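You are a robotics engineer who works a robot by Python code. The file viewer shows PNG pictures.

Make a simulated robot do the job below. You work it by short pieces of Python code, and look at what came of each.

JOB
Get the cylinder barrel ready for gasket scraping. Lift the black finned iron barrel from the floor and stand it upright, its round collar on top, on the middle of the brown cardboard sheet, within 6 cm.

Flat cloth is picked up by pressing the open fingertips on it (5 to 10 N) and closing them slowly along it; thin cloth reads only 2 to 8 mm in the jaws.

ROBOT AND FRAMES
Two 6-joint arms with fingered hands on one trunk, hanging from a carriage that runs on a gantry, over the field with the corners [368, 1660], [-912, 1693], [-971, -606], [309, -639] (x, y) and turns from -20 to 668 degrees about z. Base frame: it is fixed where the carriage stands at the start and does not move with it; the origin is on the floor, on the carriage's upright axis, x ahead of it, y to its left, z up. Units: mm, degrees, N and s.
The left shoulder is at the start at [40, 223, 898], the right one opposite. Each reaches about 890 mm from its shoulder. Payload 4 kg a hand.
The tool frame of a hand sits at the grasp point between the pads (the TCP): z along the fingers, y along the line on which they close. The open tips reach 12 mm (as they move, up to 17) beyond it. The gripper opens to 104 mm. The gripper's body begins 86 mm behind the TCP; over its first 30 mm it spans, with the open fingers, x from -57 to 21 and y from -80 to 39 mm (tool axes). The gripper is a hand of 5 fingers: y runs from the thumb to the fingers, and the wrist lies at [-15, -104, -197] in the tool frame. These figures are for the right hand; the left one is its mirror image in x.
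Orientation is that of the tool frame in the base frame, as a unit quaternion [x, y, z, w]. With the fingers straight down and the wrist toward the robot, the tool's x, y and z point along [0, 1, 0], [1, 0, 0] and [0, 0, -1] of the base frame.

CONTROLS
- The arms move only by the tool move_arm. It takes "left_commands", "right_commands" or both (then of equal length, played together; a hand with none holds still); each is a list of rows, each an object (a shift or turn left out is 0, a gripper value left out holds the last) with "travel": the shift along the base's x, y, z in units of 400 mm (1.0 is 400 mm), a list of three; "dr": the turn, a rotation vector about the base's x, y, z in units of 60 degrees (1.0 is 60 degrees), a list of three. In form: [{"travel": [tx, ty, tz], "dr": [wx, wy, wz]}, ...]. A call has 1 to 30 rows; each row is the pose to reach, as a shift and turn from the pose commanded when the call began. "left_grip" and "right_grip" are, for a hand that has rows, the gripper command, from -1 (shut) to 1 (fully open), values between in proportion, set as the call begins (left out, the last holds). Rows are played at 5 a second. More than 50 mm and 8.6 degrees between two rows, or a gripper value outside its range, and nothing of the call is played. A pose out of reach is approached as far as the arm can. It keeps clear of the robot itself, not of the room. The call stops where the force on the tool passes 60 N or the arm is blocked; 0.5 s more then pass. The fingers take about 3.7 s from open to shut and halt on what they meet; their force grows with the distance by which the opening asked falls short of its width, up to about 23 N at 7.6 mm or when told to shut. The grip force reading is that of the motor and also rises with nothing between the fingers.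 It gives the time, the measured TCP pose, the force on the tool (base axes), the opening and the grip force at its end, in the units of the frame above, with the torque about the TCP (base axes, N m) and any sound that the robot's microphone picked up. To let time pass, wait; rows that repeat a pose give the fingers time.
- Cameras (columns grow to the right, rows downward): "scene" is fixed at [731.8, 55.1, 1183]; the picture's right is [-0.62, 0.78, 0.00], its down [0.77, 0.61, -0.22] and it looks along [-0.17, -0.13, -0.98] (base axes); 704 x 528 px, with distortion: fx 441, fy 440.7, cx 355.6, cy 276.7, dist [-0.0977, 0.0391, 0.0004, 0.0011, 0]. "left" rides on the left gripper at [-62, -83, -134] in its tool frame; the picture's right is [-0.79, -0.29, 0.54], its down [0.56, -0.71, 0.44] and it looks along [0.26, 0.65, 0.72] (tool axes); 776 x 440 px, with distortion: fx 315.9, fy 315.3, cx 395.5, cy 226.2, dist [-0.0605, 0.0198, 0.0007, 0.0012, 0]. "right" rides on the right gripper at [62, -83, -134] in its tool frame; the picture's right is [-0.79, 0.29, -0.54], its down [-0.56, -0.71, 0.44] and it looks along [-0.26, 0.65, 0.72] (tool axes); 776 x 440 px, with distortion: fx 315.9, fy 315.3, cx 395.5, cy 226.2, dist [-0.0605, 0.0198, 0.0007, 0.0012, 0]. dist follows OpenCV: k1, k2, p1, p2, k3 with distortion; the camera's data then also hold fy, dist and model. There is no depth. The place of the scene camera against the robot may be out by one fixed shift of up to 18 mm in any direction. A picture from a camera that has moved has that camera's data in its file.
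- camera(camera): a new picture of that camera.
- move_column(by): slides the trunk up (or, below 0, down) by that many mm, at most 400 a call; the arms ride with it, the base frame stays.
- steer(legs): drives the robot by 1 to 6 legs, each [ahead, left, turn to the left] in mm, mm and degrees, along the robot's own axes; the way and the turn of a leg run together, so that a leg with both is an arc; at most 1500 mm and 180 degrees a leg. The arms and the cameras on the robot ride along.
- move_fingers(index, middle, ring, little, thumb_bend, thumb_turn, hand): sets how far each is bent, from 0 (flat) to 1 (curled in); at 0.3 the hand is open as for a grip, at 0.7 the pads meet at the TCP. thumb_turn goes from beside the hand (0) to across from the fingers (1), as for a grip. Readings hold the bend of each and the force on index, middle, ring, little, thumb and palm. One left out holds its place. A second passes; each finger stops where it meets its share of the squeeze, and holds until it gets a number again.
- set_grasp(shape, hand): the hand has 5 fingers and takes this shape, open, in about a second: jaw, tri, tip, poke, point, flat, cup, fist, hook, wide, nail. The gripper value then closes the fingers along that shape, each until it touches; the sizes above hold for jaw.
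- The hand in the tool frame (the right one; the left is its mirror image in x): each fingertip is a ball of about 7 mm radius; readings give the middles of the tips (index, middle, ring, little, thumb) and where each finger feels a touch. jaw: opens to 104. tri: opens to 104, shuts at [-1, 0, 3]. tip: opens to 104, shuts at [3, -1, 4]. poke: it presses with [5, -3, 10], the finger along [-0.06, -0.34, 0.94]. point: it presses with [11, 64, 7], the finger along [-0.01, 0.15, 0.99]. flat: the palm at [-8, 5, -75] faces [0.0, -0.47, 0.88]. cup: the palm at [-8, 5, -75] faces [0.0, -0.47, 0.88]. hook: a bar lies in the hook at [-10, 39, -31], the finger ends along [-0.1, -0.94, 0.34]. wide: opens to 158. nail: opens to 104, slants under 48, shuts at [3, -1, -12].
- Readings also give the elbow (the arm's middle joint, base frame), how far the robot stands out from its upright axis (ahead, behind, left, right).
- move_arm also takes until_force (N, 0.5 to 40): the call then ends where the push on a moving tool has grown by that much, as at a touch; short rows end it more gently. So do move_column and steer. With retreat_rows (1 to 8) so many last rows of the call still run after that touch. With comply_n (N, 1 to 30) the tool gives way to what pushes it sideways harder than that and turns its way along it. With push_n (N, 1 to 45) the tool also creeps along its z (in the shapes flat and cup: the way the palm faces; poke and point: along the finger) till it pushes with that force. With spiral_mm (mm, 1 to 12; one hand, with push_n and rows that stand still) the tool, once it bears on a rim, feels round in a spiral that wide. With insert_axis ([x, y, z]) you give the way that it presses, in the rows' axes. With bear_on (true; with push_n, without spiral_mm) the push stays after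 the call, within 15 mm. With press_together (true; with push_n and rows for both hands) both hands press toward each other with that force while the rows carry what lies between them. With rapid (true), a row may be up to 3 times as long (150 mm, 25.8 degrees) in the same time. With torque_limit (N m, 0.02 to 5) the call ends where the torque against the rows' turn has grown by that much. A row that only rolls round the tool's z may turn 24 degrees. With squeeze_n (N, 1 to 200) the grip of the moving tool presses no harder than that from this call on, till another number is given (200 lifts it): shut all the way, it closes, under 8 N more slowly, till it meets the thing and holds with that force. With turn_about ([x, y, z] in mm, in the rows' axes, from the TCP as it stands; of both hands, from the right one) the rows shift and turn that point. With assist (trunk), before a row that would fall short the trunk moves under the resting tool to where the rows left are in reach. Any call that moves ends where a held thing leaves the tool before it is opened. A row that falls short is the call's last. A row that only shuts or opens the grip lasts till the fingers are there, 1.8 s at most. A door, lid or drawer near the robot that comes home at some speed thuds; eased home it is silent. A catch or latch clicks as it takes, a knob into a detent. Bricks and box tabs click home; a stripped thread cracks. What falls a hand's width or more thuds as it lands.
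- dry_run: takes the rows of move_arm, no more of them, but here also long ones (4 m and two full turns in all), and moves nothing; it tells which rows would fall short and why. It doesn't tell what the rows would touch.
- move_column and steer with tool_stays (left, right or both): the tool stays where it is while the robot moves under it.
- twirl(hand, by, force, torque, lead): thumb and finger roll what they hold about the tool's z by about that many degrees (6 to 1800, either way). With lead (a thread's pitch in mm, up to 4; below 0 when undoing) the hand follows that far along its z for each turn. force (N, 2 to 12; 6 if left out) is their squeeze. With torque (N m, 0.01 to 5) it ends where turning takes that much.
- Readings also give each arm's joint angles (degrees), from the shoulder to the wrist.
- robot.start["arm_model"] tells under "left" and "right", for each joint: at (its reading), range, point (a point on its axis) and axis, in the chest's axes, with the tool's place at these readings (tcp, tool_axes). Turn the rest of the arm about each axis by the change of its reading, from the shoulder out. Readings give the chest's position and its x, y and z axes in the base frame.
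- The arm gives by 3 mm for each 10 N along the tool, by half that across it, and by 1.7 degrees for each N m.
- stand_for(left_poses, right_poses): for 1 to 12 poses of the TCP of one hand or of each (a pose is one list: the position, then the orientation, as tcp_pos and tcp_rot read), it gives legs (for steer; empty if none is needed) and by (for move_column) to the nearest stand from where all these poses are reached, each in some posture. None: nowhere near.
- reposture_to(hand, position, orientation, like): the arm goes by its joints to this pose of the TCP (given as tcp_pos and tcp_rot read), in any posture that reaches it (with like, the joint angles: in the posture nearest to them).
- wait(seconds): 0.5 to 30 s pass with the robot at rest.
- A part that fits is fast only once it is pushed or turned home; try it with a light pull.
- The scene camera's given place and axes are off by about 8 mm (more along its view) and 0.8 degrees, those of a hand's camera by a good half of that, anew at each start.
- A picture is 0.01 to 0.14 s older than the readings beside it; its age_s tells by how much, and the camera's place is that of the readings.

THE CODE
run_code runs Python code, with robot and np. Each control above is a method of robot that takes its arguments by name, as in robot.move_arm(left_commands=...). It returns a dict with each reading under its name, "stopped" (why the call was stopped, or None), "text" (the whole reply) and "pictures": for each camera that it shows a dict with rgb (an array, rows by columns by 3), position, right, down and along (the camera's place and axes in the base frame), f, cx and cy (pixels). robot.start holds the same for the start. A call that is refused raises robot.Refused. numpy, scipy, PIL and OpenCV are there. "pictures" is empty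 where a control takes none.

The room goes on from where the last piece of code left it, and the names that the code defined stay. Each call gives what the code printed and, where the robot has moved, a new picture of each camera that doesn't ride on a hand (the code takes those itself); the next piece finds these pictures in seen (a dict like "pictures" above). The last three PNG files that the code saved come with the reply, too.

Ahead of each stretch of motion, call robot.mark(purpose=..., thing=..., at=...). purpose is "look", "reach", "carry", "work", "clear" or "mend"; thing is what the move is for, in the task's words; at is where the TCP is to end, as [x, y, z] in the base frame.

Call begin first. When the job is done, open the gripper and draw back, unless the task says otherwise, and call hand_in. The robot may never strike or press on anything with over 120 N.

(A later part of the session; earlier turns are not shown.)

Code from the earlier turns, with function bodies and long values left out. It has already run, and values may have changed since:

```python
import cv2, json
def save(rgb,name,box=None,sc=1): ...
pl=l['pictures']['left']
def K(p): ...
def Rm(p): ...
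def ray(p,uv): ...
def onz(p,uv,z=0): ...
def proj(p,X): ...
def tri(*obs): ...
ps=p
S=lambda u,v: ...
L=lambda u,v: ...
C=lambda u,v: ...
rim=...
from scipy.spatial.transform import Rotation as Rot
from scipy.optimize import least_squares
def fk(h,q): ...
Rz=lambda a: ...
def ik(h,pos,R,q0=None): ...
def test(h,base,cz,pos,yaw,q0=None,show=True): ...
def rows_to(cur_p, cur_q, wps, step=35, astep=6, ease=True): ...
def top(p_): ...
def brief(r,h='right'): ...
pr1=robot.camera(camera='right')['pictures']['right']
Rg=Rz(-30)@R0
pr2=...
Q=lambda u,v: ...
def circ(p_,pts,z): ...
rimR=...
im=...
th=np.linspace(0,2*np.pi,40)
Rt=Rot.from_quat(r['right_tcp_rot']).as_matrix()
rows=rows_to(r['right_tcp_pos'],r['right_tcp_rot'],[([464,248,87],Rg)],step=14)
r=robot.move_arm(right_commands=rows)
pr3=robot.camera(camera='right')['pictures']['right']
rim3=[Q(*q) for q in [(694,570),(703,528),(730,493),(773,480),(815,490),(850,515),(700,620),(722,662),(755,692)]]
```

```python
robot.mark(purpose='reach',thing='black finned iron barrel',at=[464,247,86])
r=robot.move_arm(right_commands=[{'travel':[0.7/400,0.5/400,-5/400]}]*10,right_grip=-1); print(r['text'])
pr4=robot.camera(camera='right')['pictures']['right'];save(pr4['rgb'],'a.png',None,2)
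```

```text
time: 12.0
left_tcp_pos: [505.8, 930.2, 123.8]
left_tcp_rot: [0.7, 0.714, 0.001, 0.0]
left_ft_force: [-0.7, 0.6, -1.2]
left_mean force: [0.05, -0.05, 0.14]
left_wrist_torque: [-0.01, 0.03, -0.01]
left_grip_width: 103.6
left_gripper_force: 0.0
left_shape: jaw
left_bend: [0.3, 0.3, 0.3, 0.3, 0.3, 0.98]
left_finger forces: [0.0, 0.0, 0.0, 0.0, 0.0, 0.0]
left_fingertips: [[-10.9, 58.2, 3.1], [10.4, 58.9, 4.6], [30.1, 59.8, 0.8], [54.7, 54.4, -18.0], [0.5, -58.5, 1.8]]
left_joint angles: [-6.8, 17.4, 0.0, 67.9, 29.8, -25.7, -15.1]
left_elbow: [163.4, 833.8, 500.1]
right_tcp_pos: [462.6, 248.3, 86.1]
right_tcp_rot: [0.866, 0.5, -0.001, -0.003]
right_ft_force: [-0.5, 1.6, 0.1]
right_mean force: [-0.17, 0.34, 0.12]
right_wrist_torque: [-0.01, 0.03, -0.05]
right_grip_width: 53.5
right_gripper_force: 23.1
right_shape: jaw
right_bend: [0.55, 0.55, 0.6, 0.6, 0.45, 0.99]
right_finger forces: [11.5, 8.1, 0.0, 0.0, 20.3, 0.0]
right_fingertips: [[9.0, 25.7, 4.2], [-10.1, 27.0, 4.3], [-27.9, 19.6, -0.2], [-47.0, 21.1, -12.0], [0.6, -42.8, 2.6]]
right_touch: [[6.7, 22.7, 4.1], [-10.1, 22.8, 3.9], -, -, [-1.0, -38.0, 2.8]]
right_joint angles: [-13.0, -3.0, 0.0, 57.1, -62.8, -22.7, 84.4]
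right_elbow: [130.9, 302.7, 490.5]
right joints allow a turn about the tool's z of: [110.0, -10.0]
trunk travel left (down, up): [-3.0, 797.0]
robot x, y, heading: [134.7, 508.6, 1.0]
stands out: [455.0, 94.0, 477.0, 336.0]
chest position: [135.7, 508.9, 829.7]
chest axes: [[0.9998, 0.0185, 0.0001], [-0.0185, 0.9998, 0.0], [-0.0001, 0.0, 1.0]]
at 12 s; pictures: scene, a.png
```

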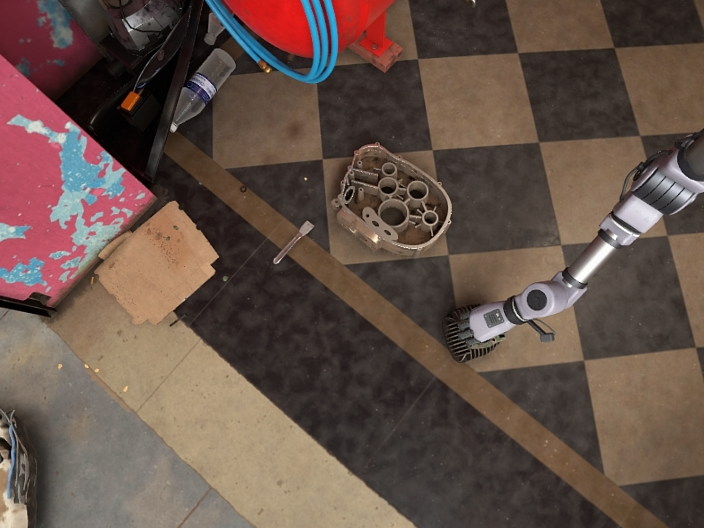

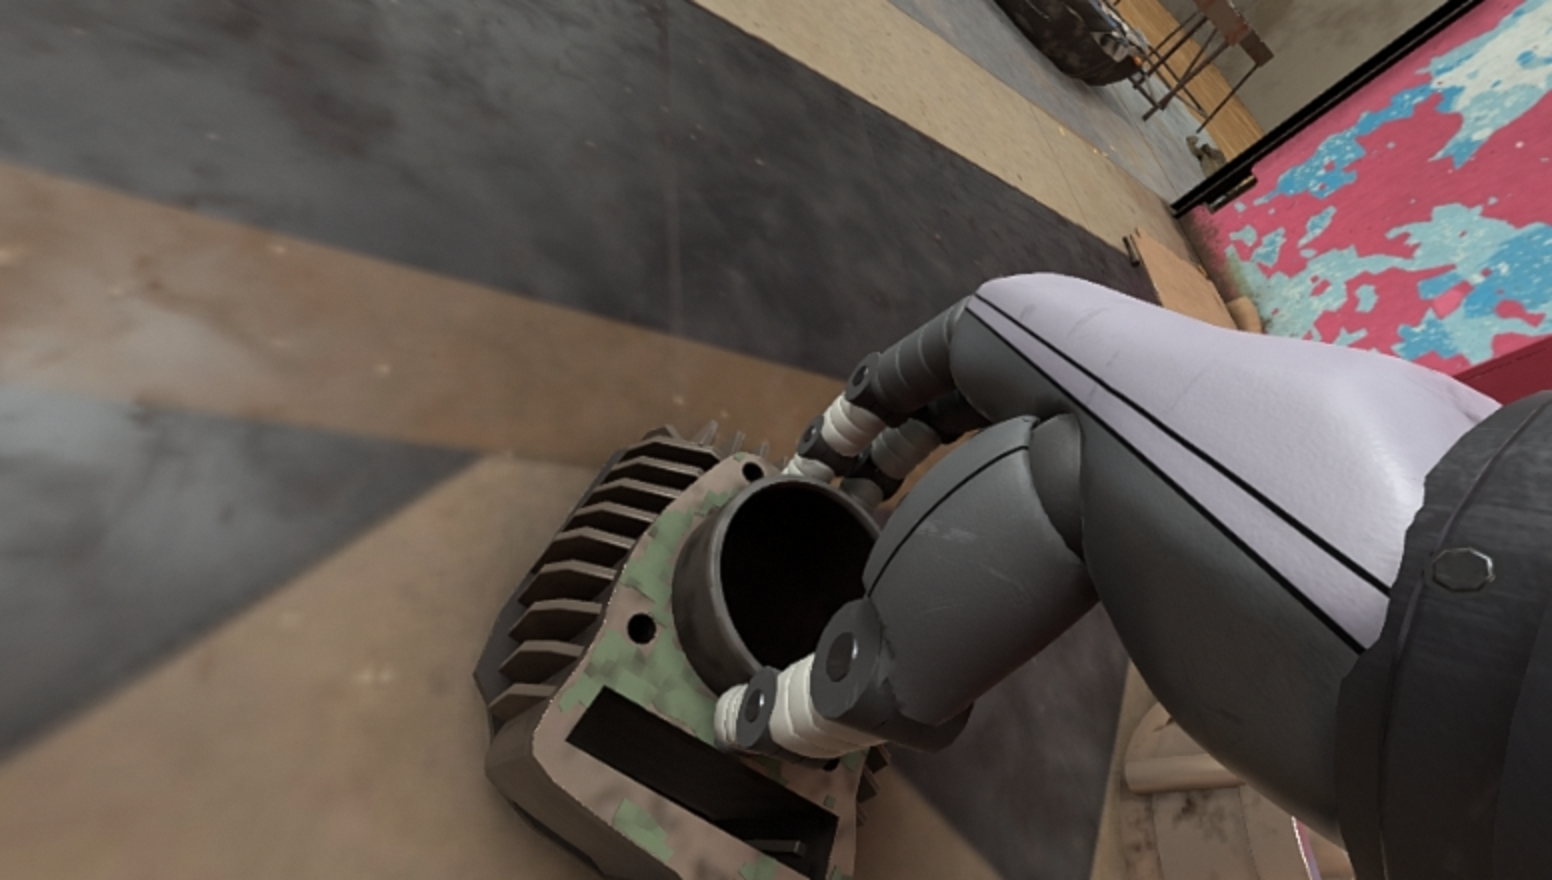

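```python
robot.mark(purpose='carry',thing='black finned iron barrel',at=[463,248,100])
r=robot.move_arm(right_commands=[{'travel':[0,0,z/400]} for z in (2,5,8,11,14)]); brief(r); print(r.get('right_touch'))
pr5=robot.camera(camera='right')['pictures']['right']
def gam(p_): return (np.clip((np.asarray(p_['rgb'])/255.)**0.7,0,1)*255).astype(np.uint8)
save(np.hstack([gam(pr4)[190:440,225:475],gam(pr5)[190:440,225:475]]),'a.png',None,3.2)
def shift(pa,pb,box=(300,295,345,335)):
    A=cv2.cvtColor(gam(pa),cv2.COLOR_RGB2GRAY);B=cv2.cvtColor(gam(pb),cv2.COLOR_RGB2GRAY)
    pts=np.array([[[320,314]],[[376,235]],[[283,370]],[[301,344]],[[418,410]]],np.float32)
    n,st,_=cv2.calcOpticalFlowPyrLK(A,B,pts,None,winSize=(17,17),maxLevel=2);return (n-pts)[:,0].round(1).tolist()
print(shift(pr4,pr5))
```

```text
stopped None
time 13.4
right_tcp_pos [461.6, 248.3, 93.6]
right_tcp_rot [0.866, 0.5, 0.0, -0.003]
right_ft_force [2.1, 1.3, -15.3]
right_wrist_torque [-0.03, -0.13, 0.01]
right_grip_width 53.5
right_gripper_force 23.5
right_finger forces [12.0, 8.1, 2.7, 0.0, 21.6, 0.1]
right_fingertips [[9.0, 25.7, 4.2], [-11.0, 27.7, 4.9], [-28.6, 19.0, -0.1], [-47.1, 20.2, -12.7], [0.2, -41.9, 4.1]]
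right_joint angles [-14.2, -3.4, 0.0, 60.7, -58.7, -23.8, 79.5]
right_elbow [124.7, 306.3, 489.8]
left_tcp_pos [505.7, 932.0, 123.6]
robot x, y, heading [134.7, 508.6, 1.0]
chest position [135.6, 510.0, 829.8]
trunk travel left (down, up) [-3.0, 797.0]
[[6.5, 21.8, 3.9], [-9.3, 22.7, 4.6], [-23.9, 14.4, 0.4], None, [-0.2, -37.7, 4.4]]
[[-3.9000000953674316, 4.300000190734863], [-4.599999904632568, 6.5], [-2.799999952316284, 1.899999976158142], [-3.5, 3.0999999046325684], [-8.100000381469727, 0.699999988079071]]
at 13 s; pictures: scene, a.png
```

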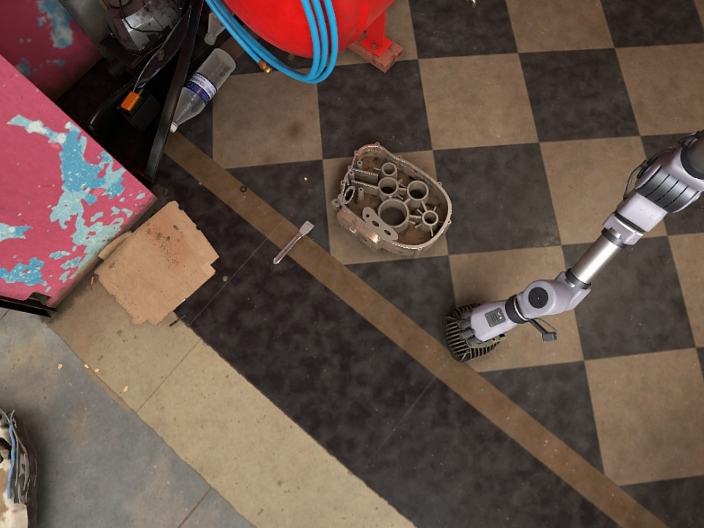

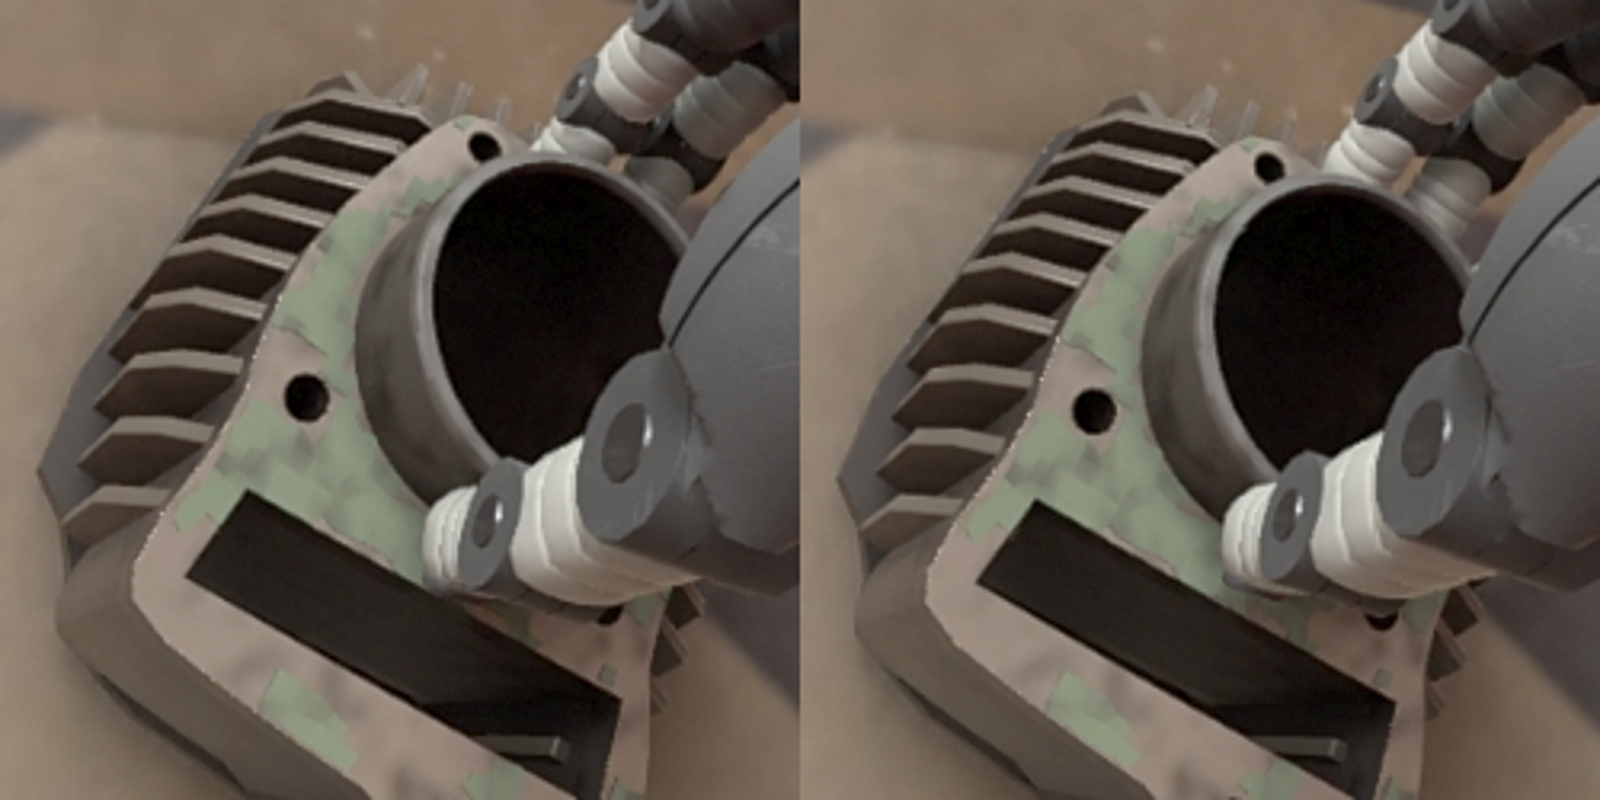

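```python
def track(pa,pb,pts,win=15):
    A=cv2.cvtColor(gam(pa),cv2.COLOR_RGB2GRAY);B=cv2.cvtColor(gam(pb),cv2.COLOR_RGB2GRAY)
    pts=np.array(pts,np.float32).reshape(-1,1,2)
    n,st,_=cv2.calcOpticalFlowPyrLK(A,B,pts,None,winSize=(win,win),maxLevel=2);return n[:,0]
fl=[(320.5,314),(376,235.5),(283,370),(301.5,344),(418,410)]
n=track(pr4,pr5,fl)
for a,b_ in zip(fl,n):
    X4=onz(pr4,a,68); print('flange',X4.round(1),'seen',b_.round(1),'if static',proj(pr5,X4)[0].round(1),'if +3',proj(pr5,X4+[0,0,3])[0].round(1))
gr=[(243,227),(339,200),(190,185),(187,336),(445,385)]
n=track(pr4,pr5,gr,21)
for a,b_ in zip(gr,n):
    X4=onz(pr4,a,0); print('floor',X4.round(1),'seen',b_.round(1),'if static',proj(pr5,X4)[0].round(1))
rr=robot.camera(camera='right');pr6=rr['pictures']['right'];print(rr['text'][:1500]);print(shift(pr5,pr6))
save(np.vstack([gam(pr4)[150:440,100:600],gam(pr6)[150:440,100:600]]),'a.png',None,2.2)
```

```text
flange [455.3 282.4  68. ] seen [316.6 318.3] if static [316.6 317.7] if +3 [318.7 316.4]
flange [503.7 243.6  68. ] seen [371.4 242. ] if static [370.9 241.1] if +3 [373.2 239.2]
flange [430.9 301.   68. ] seen [280.2 371.9] if static [280.5 371.5] if +3 [282.2 370.9]
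flange [441.4 292.4  68. ] seen [298.  347.1] if static [298.2 346.6] if +3 [300.2 345.7]
flange [404.  231.8  68. ] seen [409.9 410.7] if static [410.5 409.6] if +3 [413.7 409.5]
floor [532.8 311.4   0. ] seen [242.6 231.2] if static [242.6 232.4]
floor [571.1 233.8   0. ] seen [335.6 203.7] if static [336.3 204.9]
floor [560.4 348.    0. ] seen [171.7 200.9] if static [191.1 192. ]
floor [458.4 337.6   0. ] seen [186.9 337.2] if static [188.8 338.6]
floor [409.3 151.2   0. ] seen [438.6 386.6] if static [439.7 385.3]
taken
[[0.0, -0.0], [0.0, 0.0], [-0.0, 0.0], [0.0, -0.0], [0.0, 0.0]]
at 13 s; pictures: a.png
```

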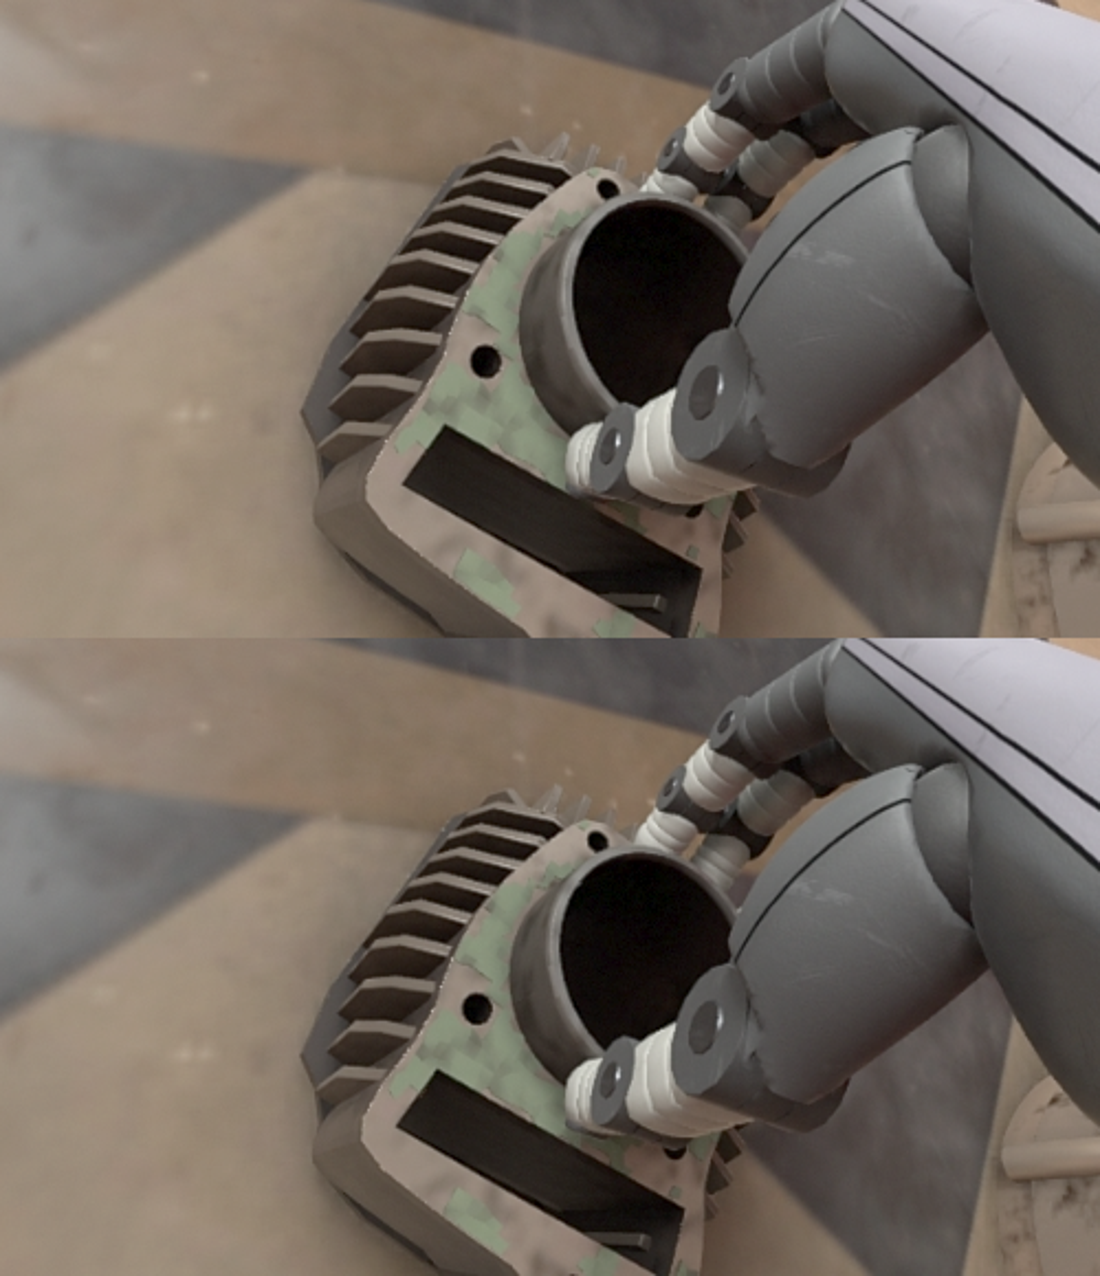

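```python
def gam2(p_,g=0.5): return (np.clip((np.asarray(p_['rgb'])/255.*1.5),0,1)**g*255).astype(np.uint8)
def avg(cam,n=6):
    ps_=[robot.camera(camera=cam)['pictures'][cam] for _ in range(n)]
    q=dict(ps_[0]);q['rgb']=np.mean([np.asarray(a['rgb'],float) for a in ps_],0);return q
pr7=avg('right')
save(gam2(pr7,.7),'a.png',(220,200,460,440),5)
save(gam2(pr2,.7),'b.png',(210,225,430,440),5)
save(gam2(pr1,.7),'c.png',(0,380,160,440),8)
```

```text
at 13 s; pictures: a.png, b.png, c.png
```

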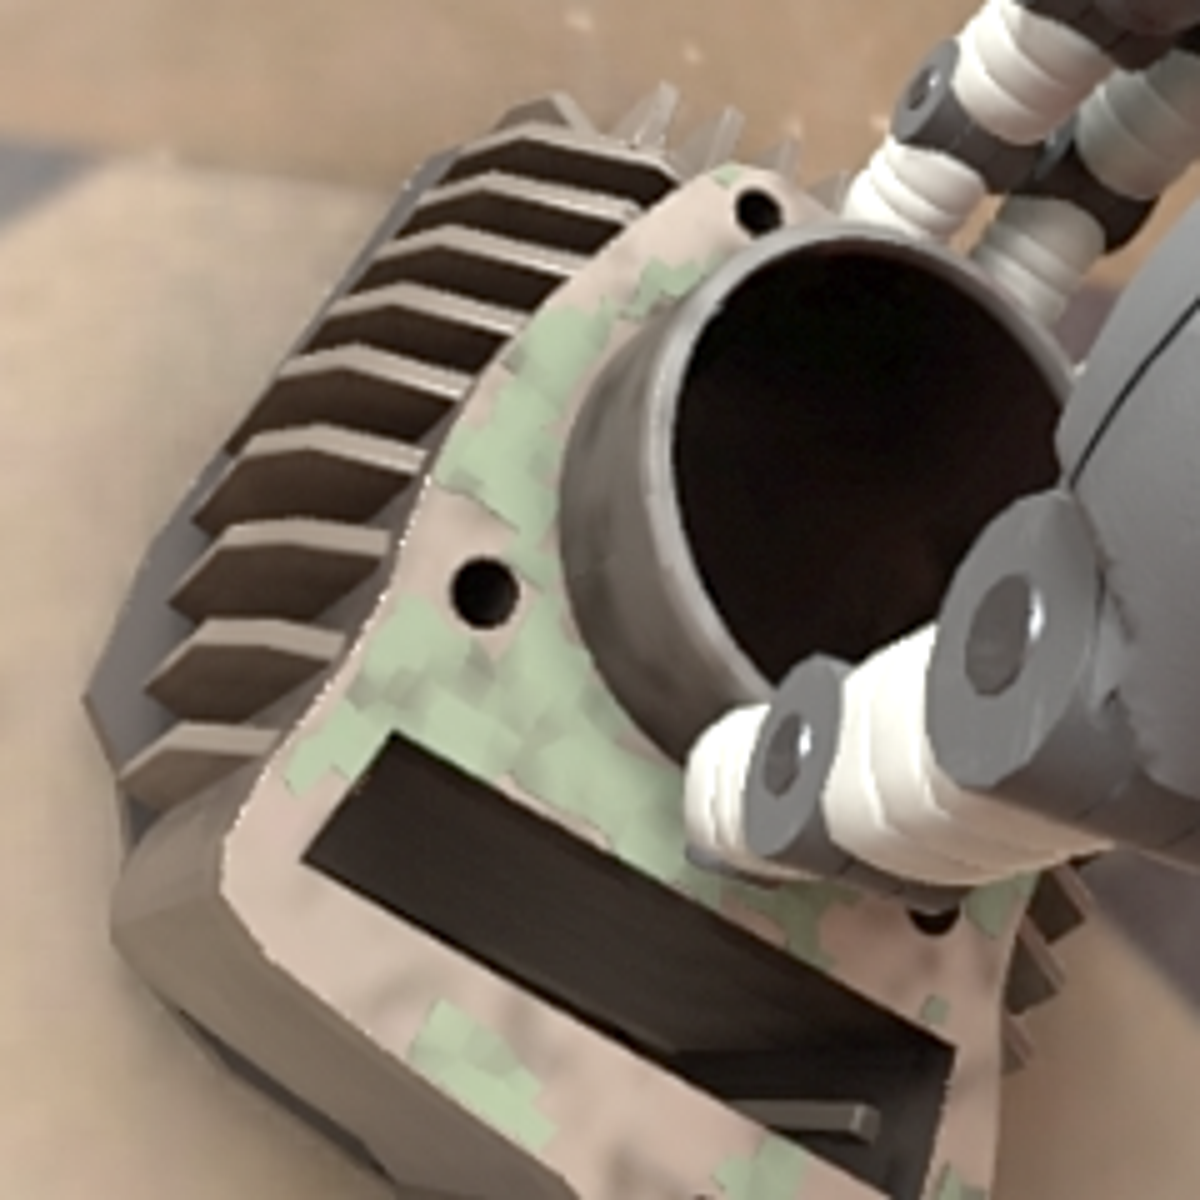

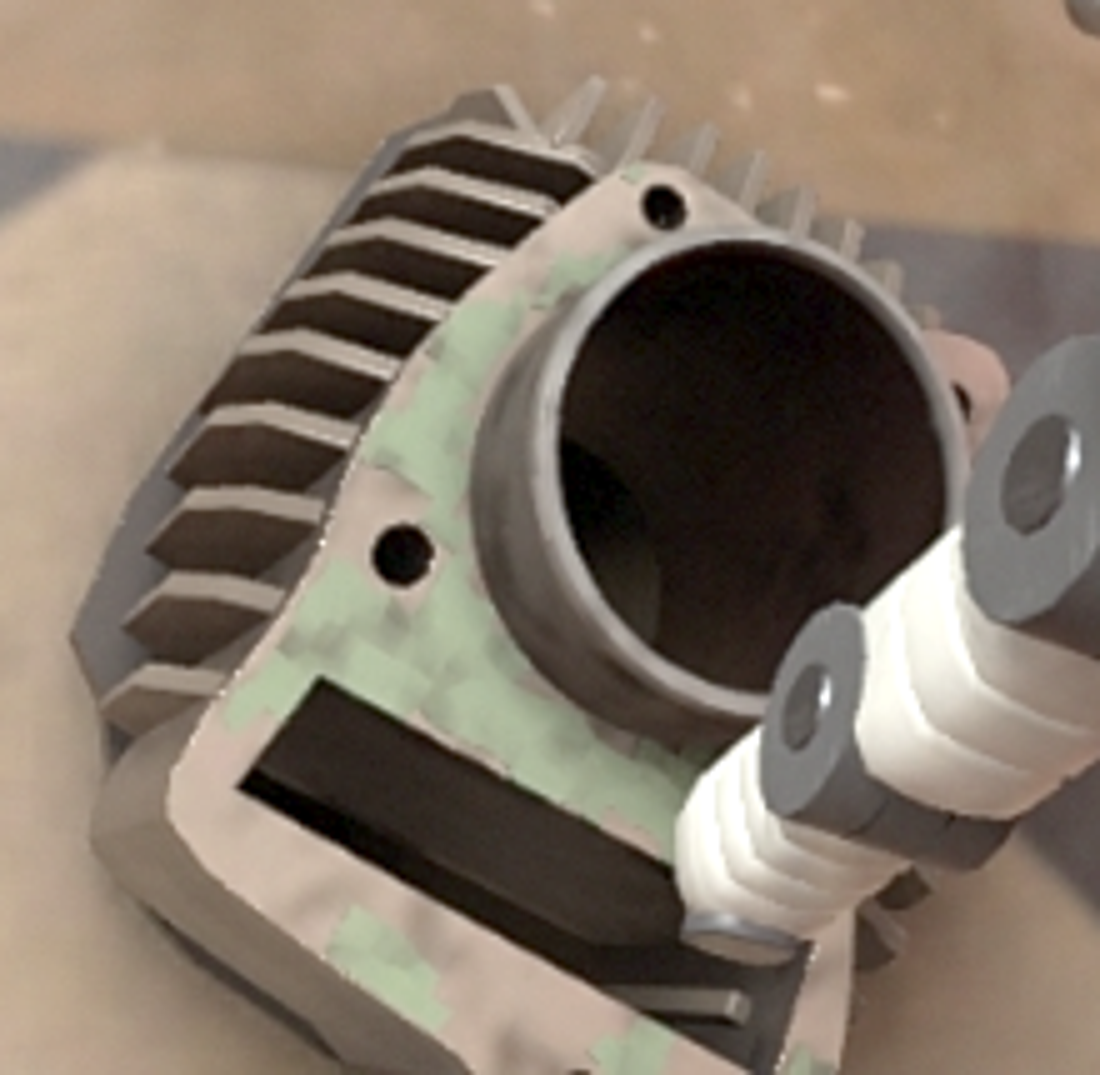

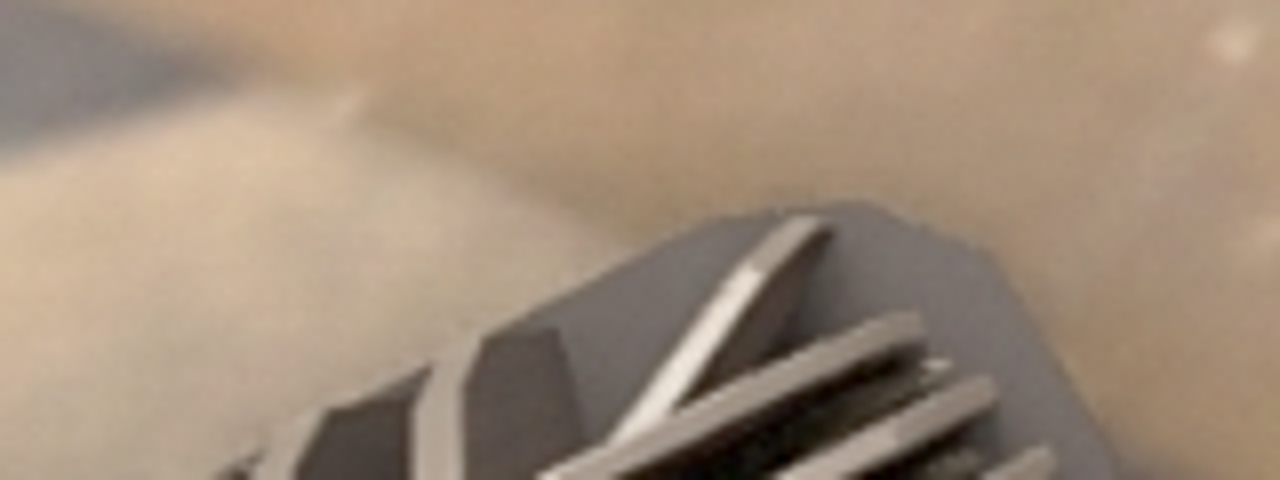

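```python
r=robot.wait(seconds=0.5); print('\n'.join(l for l in r['text'].split('\n') if not l.startswith('left')))
pr8=robot.camera(camera='right')['pictures']['right'];print(shift(pr5,pr8))
```

```text
time: 13.9
right_tcp_pos: [461.5, 248.3, 93.6]
right_tcp_rot: [0.866, 0.501, 0.0, -0.003]
right_ft_force: [0.3, 1.6, -15.0]
right_mean force: [0.94, 0.86, -15.6]
right_wrist_torque: [-0.01, -0.12, 0.04]
right_grip_width: 51.9
right_gripper_force: 23.0
right_shape: jaw
right_bend: [0.55, 0.54, 0.61, 0.61, 0.46, 0.99]
right_finger forces: [12.1, 8.1, 2.1, 0.0, 21.2, 0.0]
right_fingertips: [[9.0, 25.7, 4.2], [-11.0, 27.7, 4.9], [-27.7, 20.0, -0.1], [-47.1, 20.2, -12.7], [0.1, -41.3, 3.0]]
right_touch: [[6.1, 22.3, 3.8], [-10.0, 23.3, 5.6], [-24.4, 15.0, 0.4], -, [0.1, -38.0, 3.3]]
right_joint angles: [-14.2, -3.4, 0.0, 60.6, -58.8, -23.7, 79.5]
right_elbow: [124.7, 306.3, 489.8]
trunk travel left (down, up): [-3.0, 797.0]
robot x, y, heading: [134.7, 508.6, 1.0]
stands out: [454.0, 94.0, 479.0, 336.0]
chest position: [135.4, 509.9, 829.8]
chest axes: [[0.9998, 0.0185, -0.0004], [-0.0185, 0.9998, 0.0007], [0.0004, -0.0007, 1.0]]
[[-0.30000001192092896, -0.20000000298023224], [0.10000000149011612, 0.0], [-0.30000001192092896, -0.30000001192092896], [-0.30000001192092896, -0.30000001192092896], [-0.30000001192092896, 0.30000001192092896]]
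at 14 s; pictures: scene
```

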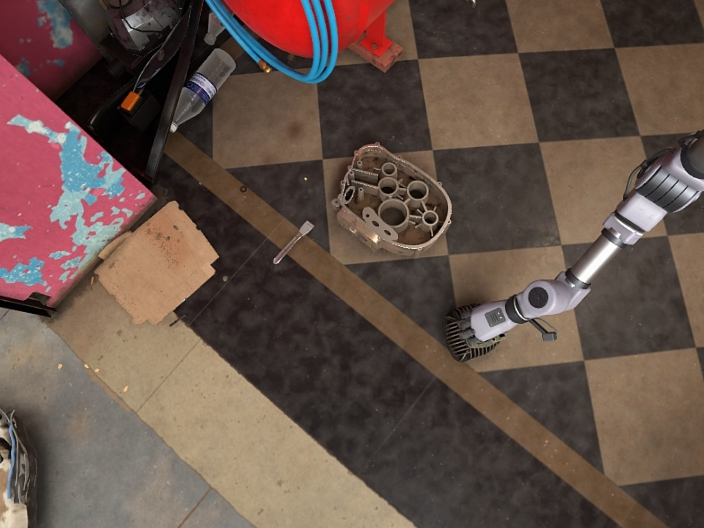

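```python
camT=dict(pr7);camT['position']=np.array([62,-83,-134.])
Rt=Rot.from_quat(r['right_tcp_rot']).as_matrix()
for k in ('right','down','along'): camT[k]=Rt.T@pr7[k]
def onx(uv,x):
    o,d=ray(camT,uv);return (o+d*(x-o[0])/d[0]).round(1)
A7=lambda u,v:(220+u/5-.5,200+v/5-.5)
print('index DIP',onx(A7(922,92),17),'PIP',onx(Q(862,378),18),'tip',onx(A7(895,215),9))
print('thumb DIP',onx(A7(790,755),8.5),'PIP',onx(A7(1003,635),10),'tip',onx(A7(760,790),0))
print('open: index DIP',onx(Q(826,390),19),'PIP',onx(Q(864,366),19),'tip',onx(Q(818,410),11))
print('open: thumb DIP',onx(Q(742,733),8.5),'PIP',onx(Q(836,637),10),'tip',onx(Q(725,800),0))
print([ ((u+.5-220)*5,(v+.5-200)*5) for u,v in proj(camT,r['right_fingertips']).round()])
# flange outline in the barrel's frame
c0=circ(pl,[L(*q) for q in rim],93)[0];ey=np.array([np.cos(np.radians(-31)),np.sin(np.radians(-31))]);ex=np.array([-ey[1],ey[0]])
for nm,q in dict(tunL=(160,680),tun1=(200,700),tun2=(520,716),boss=(590,742),tun3=(665,692),tun4=(790,658),tunR=(852,590),sideR=(762,350),ear=(640,66),sideL=(140,400),sA=(752,513),sB=(779,602),sC=(202,655),sD=(208,582)).items():
    w=onz(pl,L(*q),71)[:2]-c0;print(nm,round(w@ex,1),round(w@ey,1))
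```

```text
index DIP [ 17.   31.1 -17. ] PIP [ 18.   37.  -39.1] tip [ 9.  27.  -2.4]
thumb DIP [  8.5 -40.  -20.7] PIP [ 10.  -36.8 -49.2] tip [  0.  -36.    0.9]
open: index DIP [ 19.   45.4 -21.4] PIP [ 19.   40.  -40.1] tip [11.  59.4 -0.3]
open: thumb DIP [  8.5 -46.1 -19.3] PIP [ 10.  -32.8 -46.2] tip [  0.  -54.7  -3.7]
[(np.float64(862.5), np.float64(247.5)), (np.float64(992.5), np.float64(327.5)), (np.float64(1112.5), np.float64(437.5)), (np.float64(1307.5), np.float64(487.5)), (np.float64(727.5), np.float64(847.5))]
tunL 41.8 -61.2
tun1 36.0 -65.6
tun2 -6.7 -73.8
boss -14.5 -79.0
tun3 -24.2 -72.2
tun4 -38.7 -68.9
tunR -47.0 -59.4
sideR -44.6 -17.1
ear -39.5 45.2
sideL 42.2 -3.6
sA -38.6 -45.0
sB -39.0 -60.0
sC 35.2 -57.4
sD 33.5 -43.7
at 14 s; pictures: none, as the robot has not moved
```

```python
def rt(r): print('stopped',r['stopped']);print('\n'.join(l for l in r['text'].split('\n') if not l.startswith(('left','chest','stands','trunk'))))
robot.mark(purpose='mend',thing='black finned iron barrel',at=[459,253,85])
D=[(0,0,-4),(0,0,-6),(0,0,-6.5),(-1,1.3,-8),(-2.5,3.3,-11),(-3.6,4.8,-14),(-3.9,5.2,-15.6)]
r=robot.move_arm(right_commands=[{'travel':(np.array(d)/400).tolist()} for d in D],right_grip=0.4); rt(r)
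if r['stopped'] is None and abs(r['right_ft_force'][2])<4:
    r=robot.move_fingers(hand='right',index=0.8,middle=0.8,ring=0.8,thumb_bend=0.8); rt(r)
pr9=robot.camera(camera='right')['pictures']['right'];save(gam(pr9),'a.png',(200,150,560,440),3.5)
```

```text
stopped None
time: 15.8
right_tcp_pos: [459.6, 253.3, 81.0]
right_tcp_rot: [0.866, 0.5, -0.001, -0.003]
right_ft_force: [-1.6, 0.2, 2.6]
right_wrist_torque: [0.06, 0.09, -0.02]
right_grip_width: 76.1
right_gripper_force: 5.4
right_shape: jaw
right_bend: [0.42, 0.42, 0.42, 0.42, 0.4, 0.98]
right_finger forces: [0.9, 0.0, 0.0, 0.0, 2.3, 0.0]
right_fingertips: [[9.2, 42.5, 4.7], [-10.1, 44.2, 3.5], [-30.3, 43.1, 0.3], [-52.5, 42.8, -12.8], [-0.3, -46.8, 3.5]]
right_touch: [[10.4, 39.3, 9.0], -, -, -, [-0.1, -44.4, 8.9]]
right_joint angles: [-12.8, -3.1, 0.0, 55.7, -65.4, -22.1, 87.2]
right_elbow: [135.7, 302.0, 487.5]
right joints allow a turn about the tool's z of: [110.0, -10.0]
robot x, y, heading: [134.7, 508.6, 1.0]
stopped None
time: 17.0
right_tcp_pos: [460.6, 253.1, 82.9]
right_tcp_rot: [0.865, 0.502, 0.0, -0.003]
right_ft_force: [-1.8, -0.7, 6.9]
right_mean force: [-1.92, 0.39, 7.36]
right_wrist_torque: [0.11, -0.1, 0.11]
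right_grip_width: 63.8
right_gripper_force: 20.0
right_shape: fingers
right_bend: [0.46, 0.46, 0.59, 0.48, 0.36, 0.98]
right_finger forces: [6.3, 8.3, 7.5, 0.0, 17.0, 0.0]
right_fingertips: [[8.4, 37.1, 5.7], [-10.9, 37.4, 3.9], [-28.2, 22.9, -1.1], [-49.8, 33.9, -10.1], [0.0, -42.4, 4.8]]
right_touch: [[9.2, 36.7, 11.5], [-6.8, 38.4, 12.0], [-25.9, 19.6, -1.6], -, [-3.8, -45.2, 10.6]]
right_joint angles: [-13.1, -3.1, 0.0, 56.4, -65.1, -22.0, 86.6]
right_elbow: [131.5, 306.3, 491.1]
robot x, y, heading: [134.7, 508.6, 1.0]
at 17 s; pictures: scene, a.png
```

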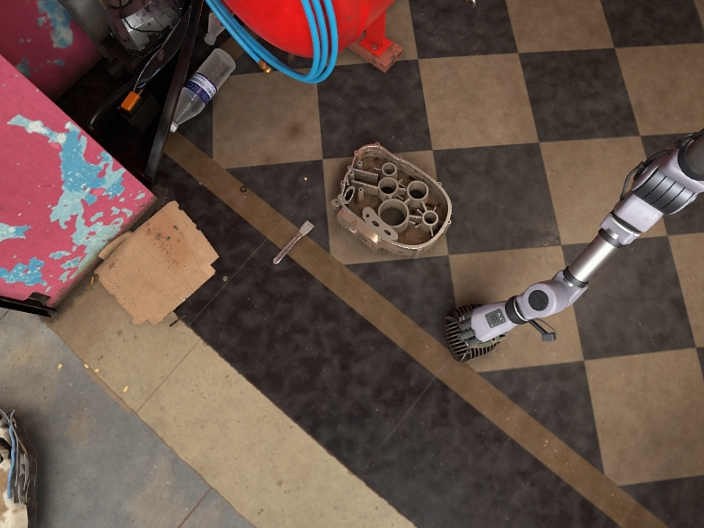

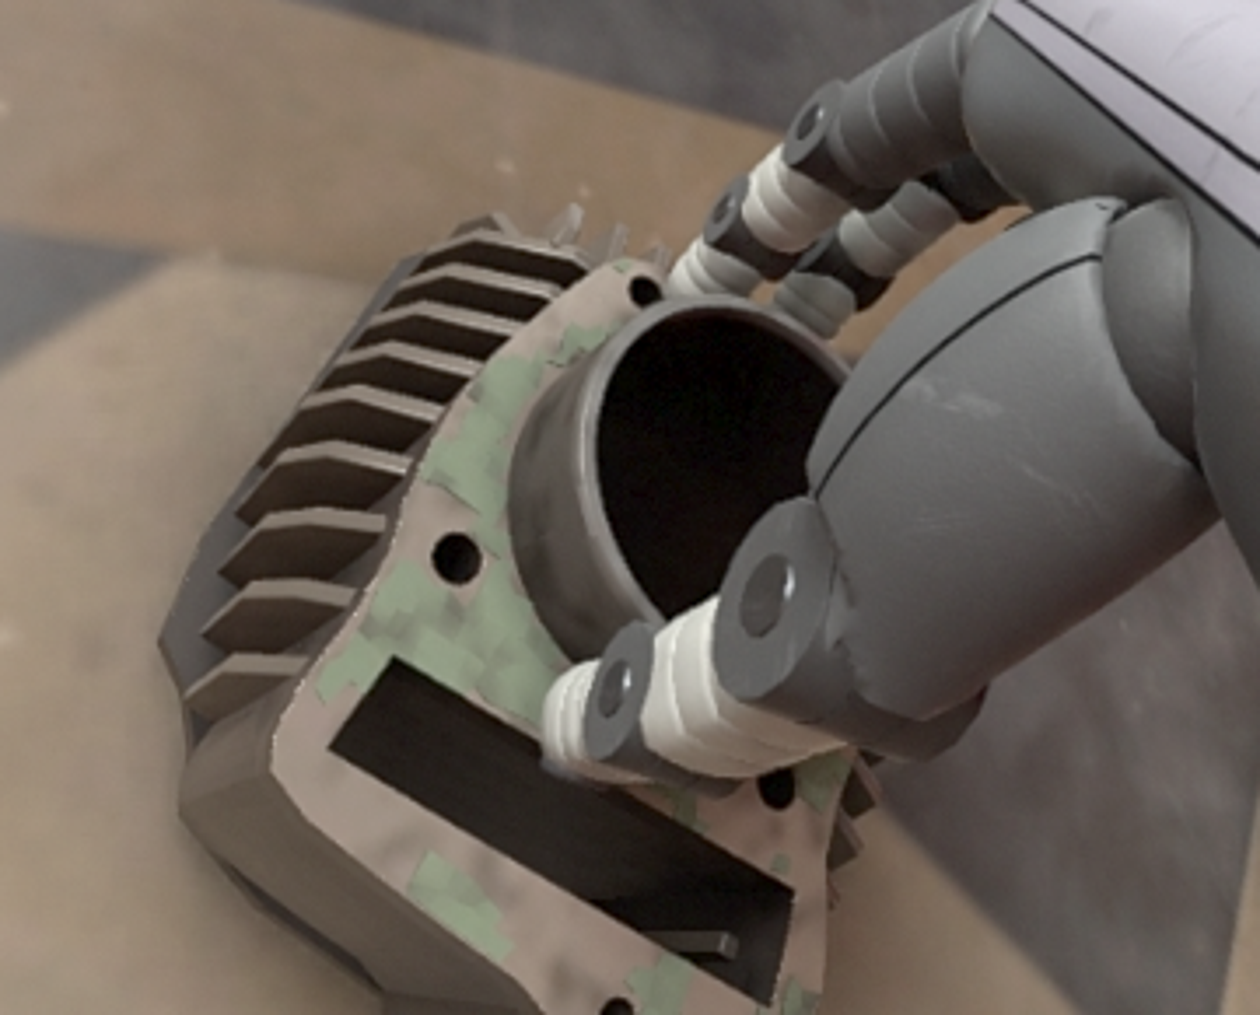

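```python
robot.mark(purpose='mend',thing='black finned iron barrel',at=[460,253,86])
r=robot.move_arm(right_commands=[{'travel':[0,0,z/400]} for z in (3,5,5,5,5,5)]); rt(r)
pr10=robot.camera(camera='right')['pictures']['right'];save(gam(pr10),'a.png',(200,150,560,440),3)
```

```text
stopped None
time: 18.2
right_tcp_pos: [459.1, 253.0, 84.0]
right_tcp_rot: [0.865, 0.502, 0.0, -0.004]
right_ft_force: [1.1, -1.3, -7.5]
right_mean force: [1.4, -2.38, -7.35]
right_wrist_torque: [0.08, -0.06, 0.15]
right_grip_width: 61.2
right_gripper_force: 16.4
right_shape: fingers
right_bend: [0.46, 0.46, 0.59, 0.47, 0.36, 0.98]
right_finger forces: [1.9, 7.4, 8.8, 0.1, 15.4, 0.0]
right_fingertips: [[8.4, 37.1, 5.7], [-9.7, 37.7, 5.4], [-27.3, 21.6, -1.6], [-50.2, 35.1, -9.6], [1.9, -38.3, 4.9]]
right_touch: [[12.9, 39.3, 13.5], [-6.5, 38.0, 12.6], [-25.8, 19.4, -0.3], -, [1.2, -34.0, 5.3]]
right_joint angles: [-13.4, -3.3, 0.0, 57.3, -63.6, -22.3, 85.0]
right_elbow: [129.3, 304.0, 487.6]
right joints allow a turn about the tool's z of: [120.0, -10.0]
robot x, y, heading: [134.7, 508.6, 1.0]
at 18 s; pictures: scene, a.png
```

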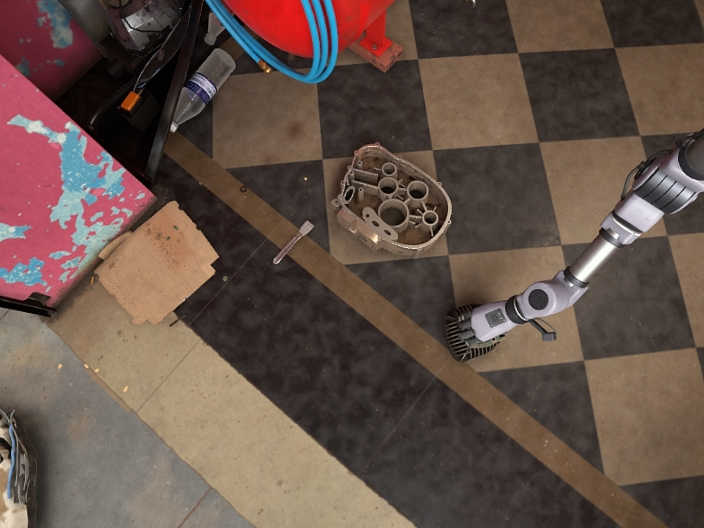

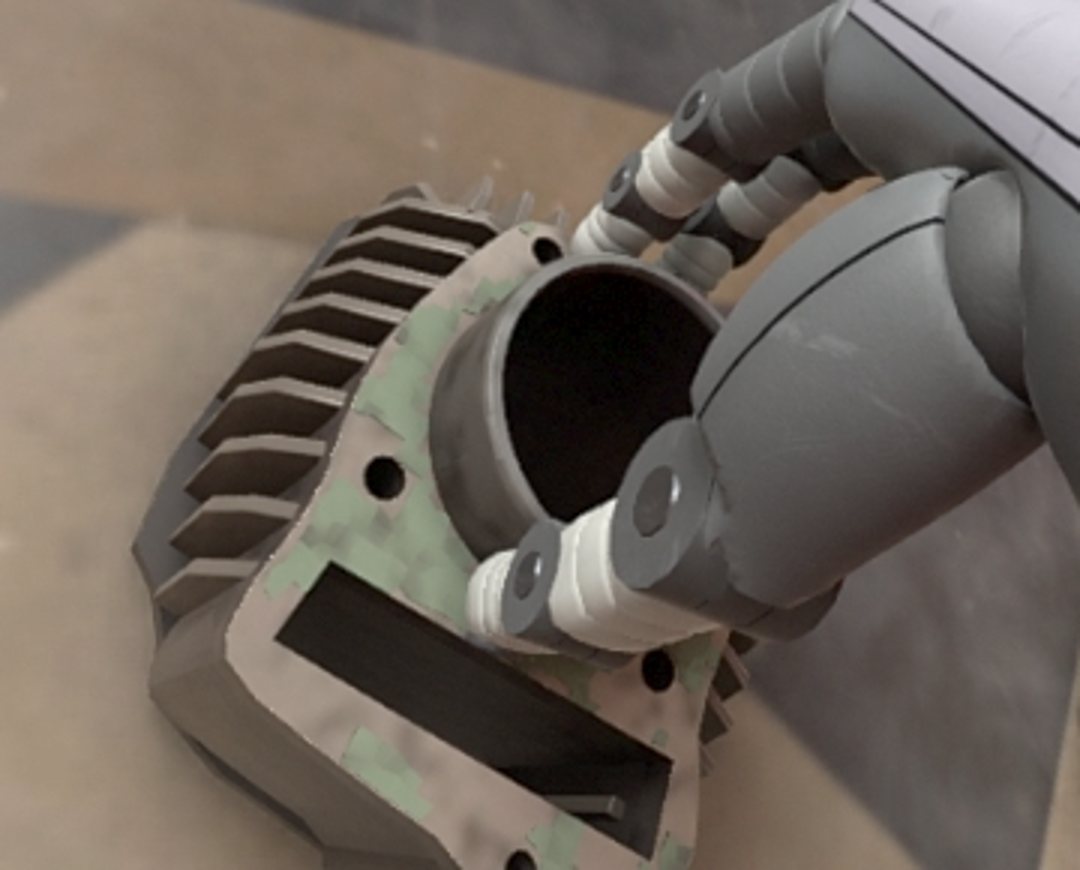

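```python
pts4=[(320.5,314),(376,235.5),(283,370),(301.5,344),(418,410),(237,337),(250,335),(333,213)]
zs=[71.5]*5+[4,8,45]
X4=np.array([onz(pr4,a,z) for a,z in zip(pts4,zs)])
for nm,pp in (('3',pr3),('5',pr5),('8',pr8),('9',pr9),('10',pr10)):
    g0=proj(pp,X4).astype(np.float32)
    A=cv2.cvtColor(gam(pr4),cv2.COLOR_RGB2GRAY);B=cv2.cvtColor(gam(pp),cv2.COLOR_RGB2GRAY)
    n,_,_=cv2.calcOpticalFlowPyrLK(A,B,np.array(pts4,np.float32).reshape(-1,1,2),g0.reshape(-1,1,2).copy(),winSize=(19,19),maxLevel=2,flags=cv2.OPTFLOW_USE_INITIAL_FLOW)
    n=n[:,0];cc=np.array([460,246,0.])
    f=lambda x:(proj(pp,Rot.from_rotvec(x[3:],degrees=True).apply(X4-cc)+cc+x[:3])-n).ravel()
    o=least_squares(f,np.zeros(6),loss='soft_l1');print(nm,o.x.round(1),np.abs(o.fun).max().round(1),(n-g0).round(1).tolist())
save(np.hstack([gam(a)[190:440,225:475] for a in (pr4,pr9,pr10)]),'a.png',None,2.2)
```

```text
3 [ 0.4  0.8 -1.4  0.1 -0.   0. ] 0.4 [[-2.200000047683716, -0.20000000298023224], [-2.0, 0.0], [-2.200000047683716, -0.4000000059604645], [-2.299999952316284, -0.30000001192092896], [-3.0, -0.6000000238418579], [-1.5, 0.10000000149011612], [-1.899999976158142, -0.30000001192092896], [-1.600000023841858, 0.20000000298023224]]
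5 [-0.4  0.  -0.1  0.1 -0.1 -0.4] 0.2 [[0.10000000149011612, 0.5], [0.6000000238418579, 0.800000011920929], [-0.20000000298023224, 0.4000000059604645], [-0.20000000298023224, 0.4000000059604645], [-0.5, 1.100000023841858], [-0.10000000149011612, -0.10000000149011612], [-0.10000000149011612, 0.20000000298023224], [0.800000011920929, 0.6000000238418579]]
8 [-0.4  0.1 -0.   0.1 -0.1 -0.4] 0.2 [[-0.10000000149011612, 0.4000000059604645], [0.6000000238418579, 0.699999988079071], [-0.5, 0.4000000059604645], [-0.4000000059604645, 0.4000000059604645], [-0.6000000238418579, 1.100000023841858], [-0.30000001192092896, -0.10000000149011612], [-0.20000000298023224, 0.10000000149011612], [0.699999988079071, 0.5]]
9 [-1.6 -1.1 -0.6 -0.  -0.2 -0.3] 0.4 [[1.600000023841858, 3.700000047683716], [1.600000023841858, 3.299999952316284], [1.600000023841858, 3.9000000953674316], [1.5, 3.799999952316284], [0.800000011920929, 3.9000000953674316], [1.2999999523162842, 2.799999952316284], [1.7999999523162842, 2.200000047683716], [1.7000000476837158, 2.5999999046325684]]
10 [-1.1  0.4 -0.9 -0.1 -0.1 -0.3] 0.6 [[-1.600000023841858, 2.5999999046325684], [-0.8999999761581421, 2.299999952316284], [-2.0999999046325684, 2.799999952316284], [-1.899999976158142, 2.799999952316284], [-2.0, 3.299999952316284], [-1.2999999523162842, 2.299999952316284], [-0.800000011920929, 1.2000000476837158], [-0.6000000238418579, 1.7999999523162842]]
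at 18 s; pictures: a.png
```

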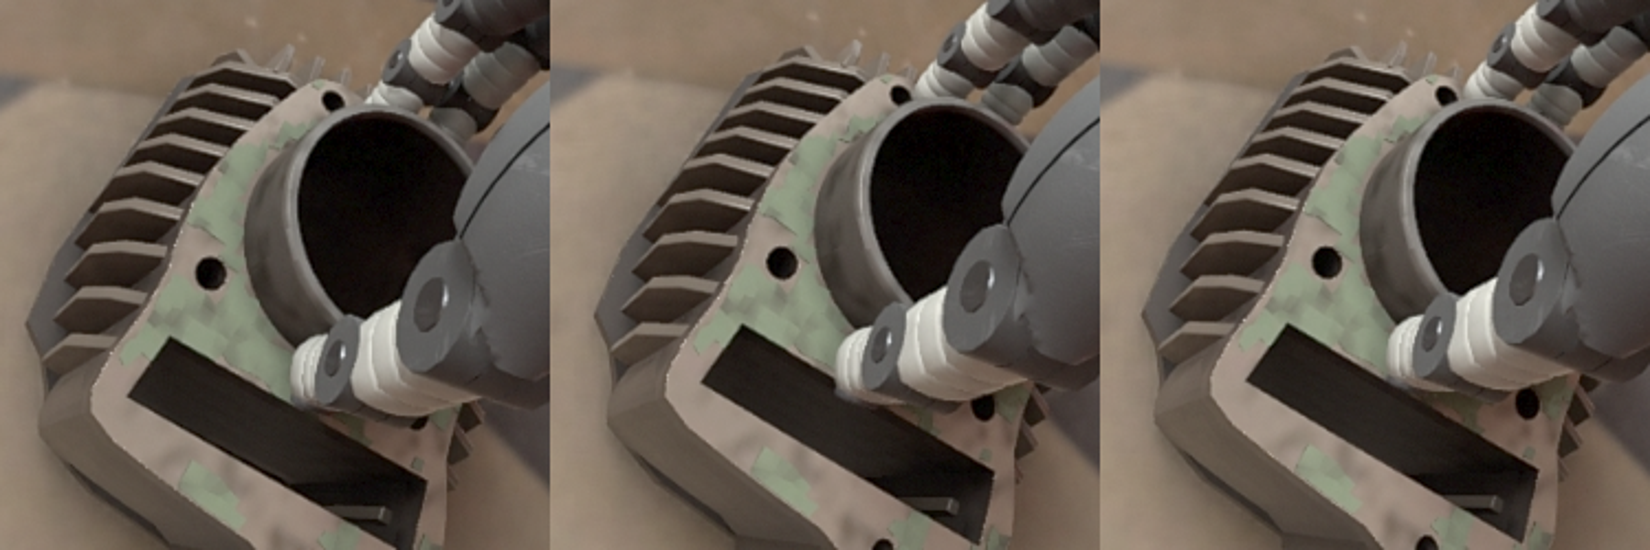

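```python
robot.mark(purpose='mend',thing='black finned iron barrel',at=[459,253,87])
r=robot.move_arm(right_commands=[{'travel':[0,0,z/400]} for z in (2,4)]); rt(r)
pr11=robot.camera(camera='right')['pictures']['right']
r=robot.move_fingers(hand='right',index=0.8,middle=0.8,thumb_bend=0.8); rt(r)
pr12=robot.camera(camera='right')['pictures']['right']
save(np.hstack([gam(a)[190:440,225:475] for a in (pr10,pr11,pr12)]),'a.png',None,2.2)
```

```text
stopped None
time: 19.1
right_tcp_pos: [457.8, 251.0, 87.3]
right_tcp_rot: [0.865, 0.501, 0.0, -0.004]
right_ft_force: [-2.1, -3.2, -10.4]
right_wrist_torque: [0.13, -0.03, 0.04]
right_grip_width: 56.8
right_gripper_force: 14.5
right_shape: fingers
right_bend: [0.48, 0.5, 0.6, 0.47, 0.36, 0.98]
right_finger forces: [0.2, 6.3, 9.1, 0.0, 13.8, 0.0]
right_fingertips: [[9.1, 34.2, 6.1], [-10.0, 32.6, 4.4], [-27.3, 21.6, -1.6], [-50.2, 35.1, -9.6], [3.0, -37.6, 4.6]]
right_touch: [-, [-9.9, 28.1, 4.3], [-23.6, 20.3, -0.7], -, [1.7, -32.8, 5.6]]
right_joint angles: [-13.8, -3.4, 0.0, 58.6, -61.8, -22.9, 83.0]
right_elbow: [130.3, 305.1, 487.5]
right joints allow a turn about the tool's z of: [120.0, -10.0]
robot x, y, heading: [134.7, 508.6, 1.0]
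stopped None
time: 20.1
right_tcp_pos: [462.0, 248.0, 89.0]
right_tcp_rot: [0.866, 0.5, 0.0, -0.001]
right_ft_force: [1.9, -4.4, -6.7]
right_mean force: [0.48, -4.48, -7.0]
right_wrist_torque: [0.01, -0.05, 0.07]
right_grip_width: 55.3
right_gripper_force: 13.0
right_shape: fingers
right_bend: [0.54, 0.52, 0.64, 0.47, 0.48, 0.98]
right_finger forces: [8.6, 2.4, 6.4, 0.1, 9.4, 0.0]
right_fingertips: [[8.4, 27.6, 5.0], [-10.1, 27.8, 6.9], [-26.9, 16.5, -2.3], [-50.2, 35.1, -9.6], [1.5, -43.5, 3.4]]
right_touch: [[5.9, 21.8, 4.6], [-9.0, 23.0, 7.6], [-23.3, 14.8, -2.3], -, [0.4, -38.4, 2.6]]
right_joint angles: [-13.7, -3.4, 0.0, 58.8, -61.7, -23.2, 82.8]
right_elbow: [130.3, 305.1, 487.5]
robot x, y, heading: [134.7, 508.6, 1.0]
at 20 s; pictures: scene, a.png
```

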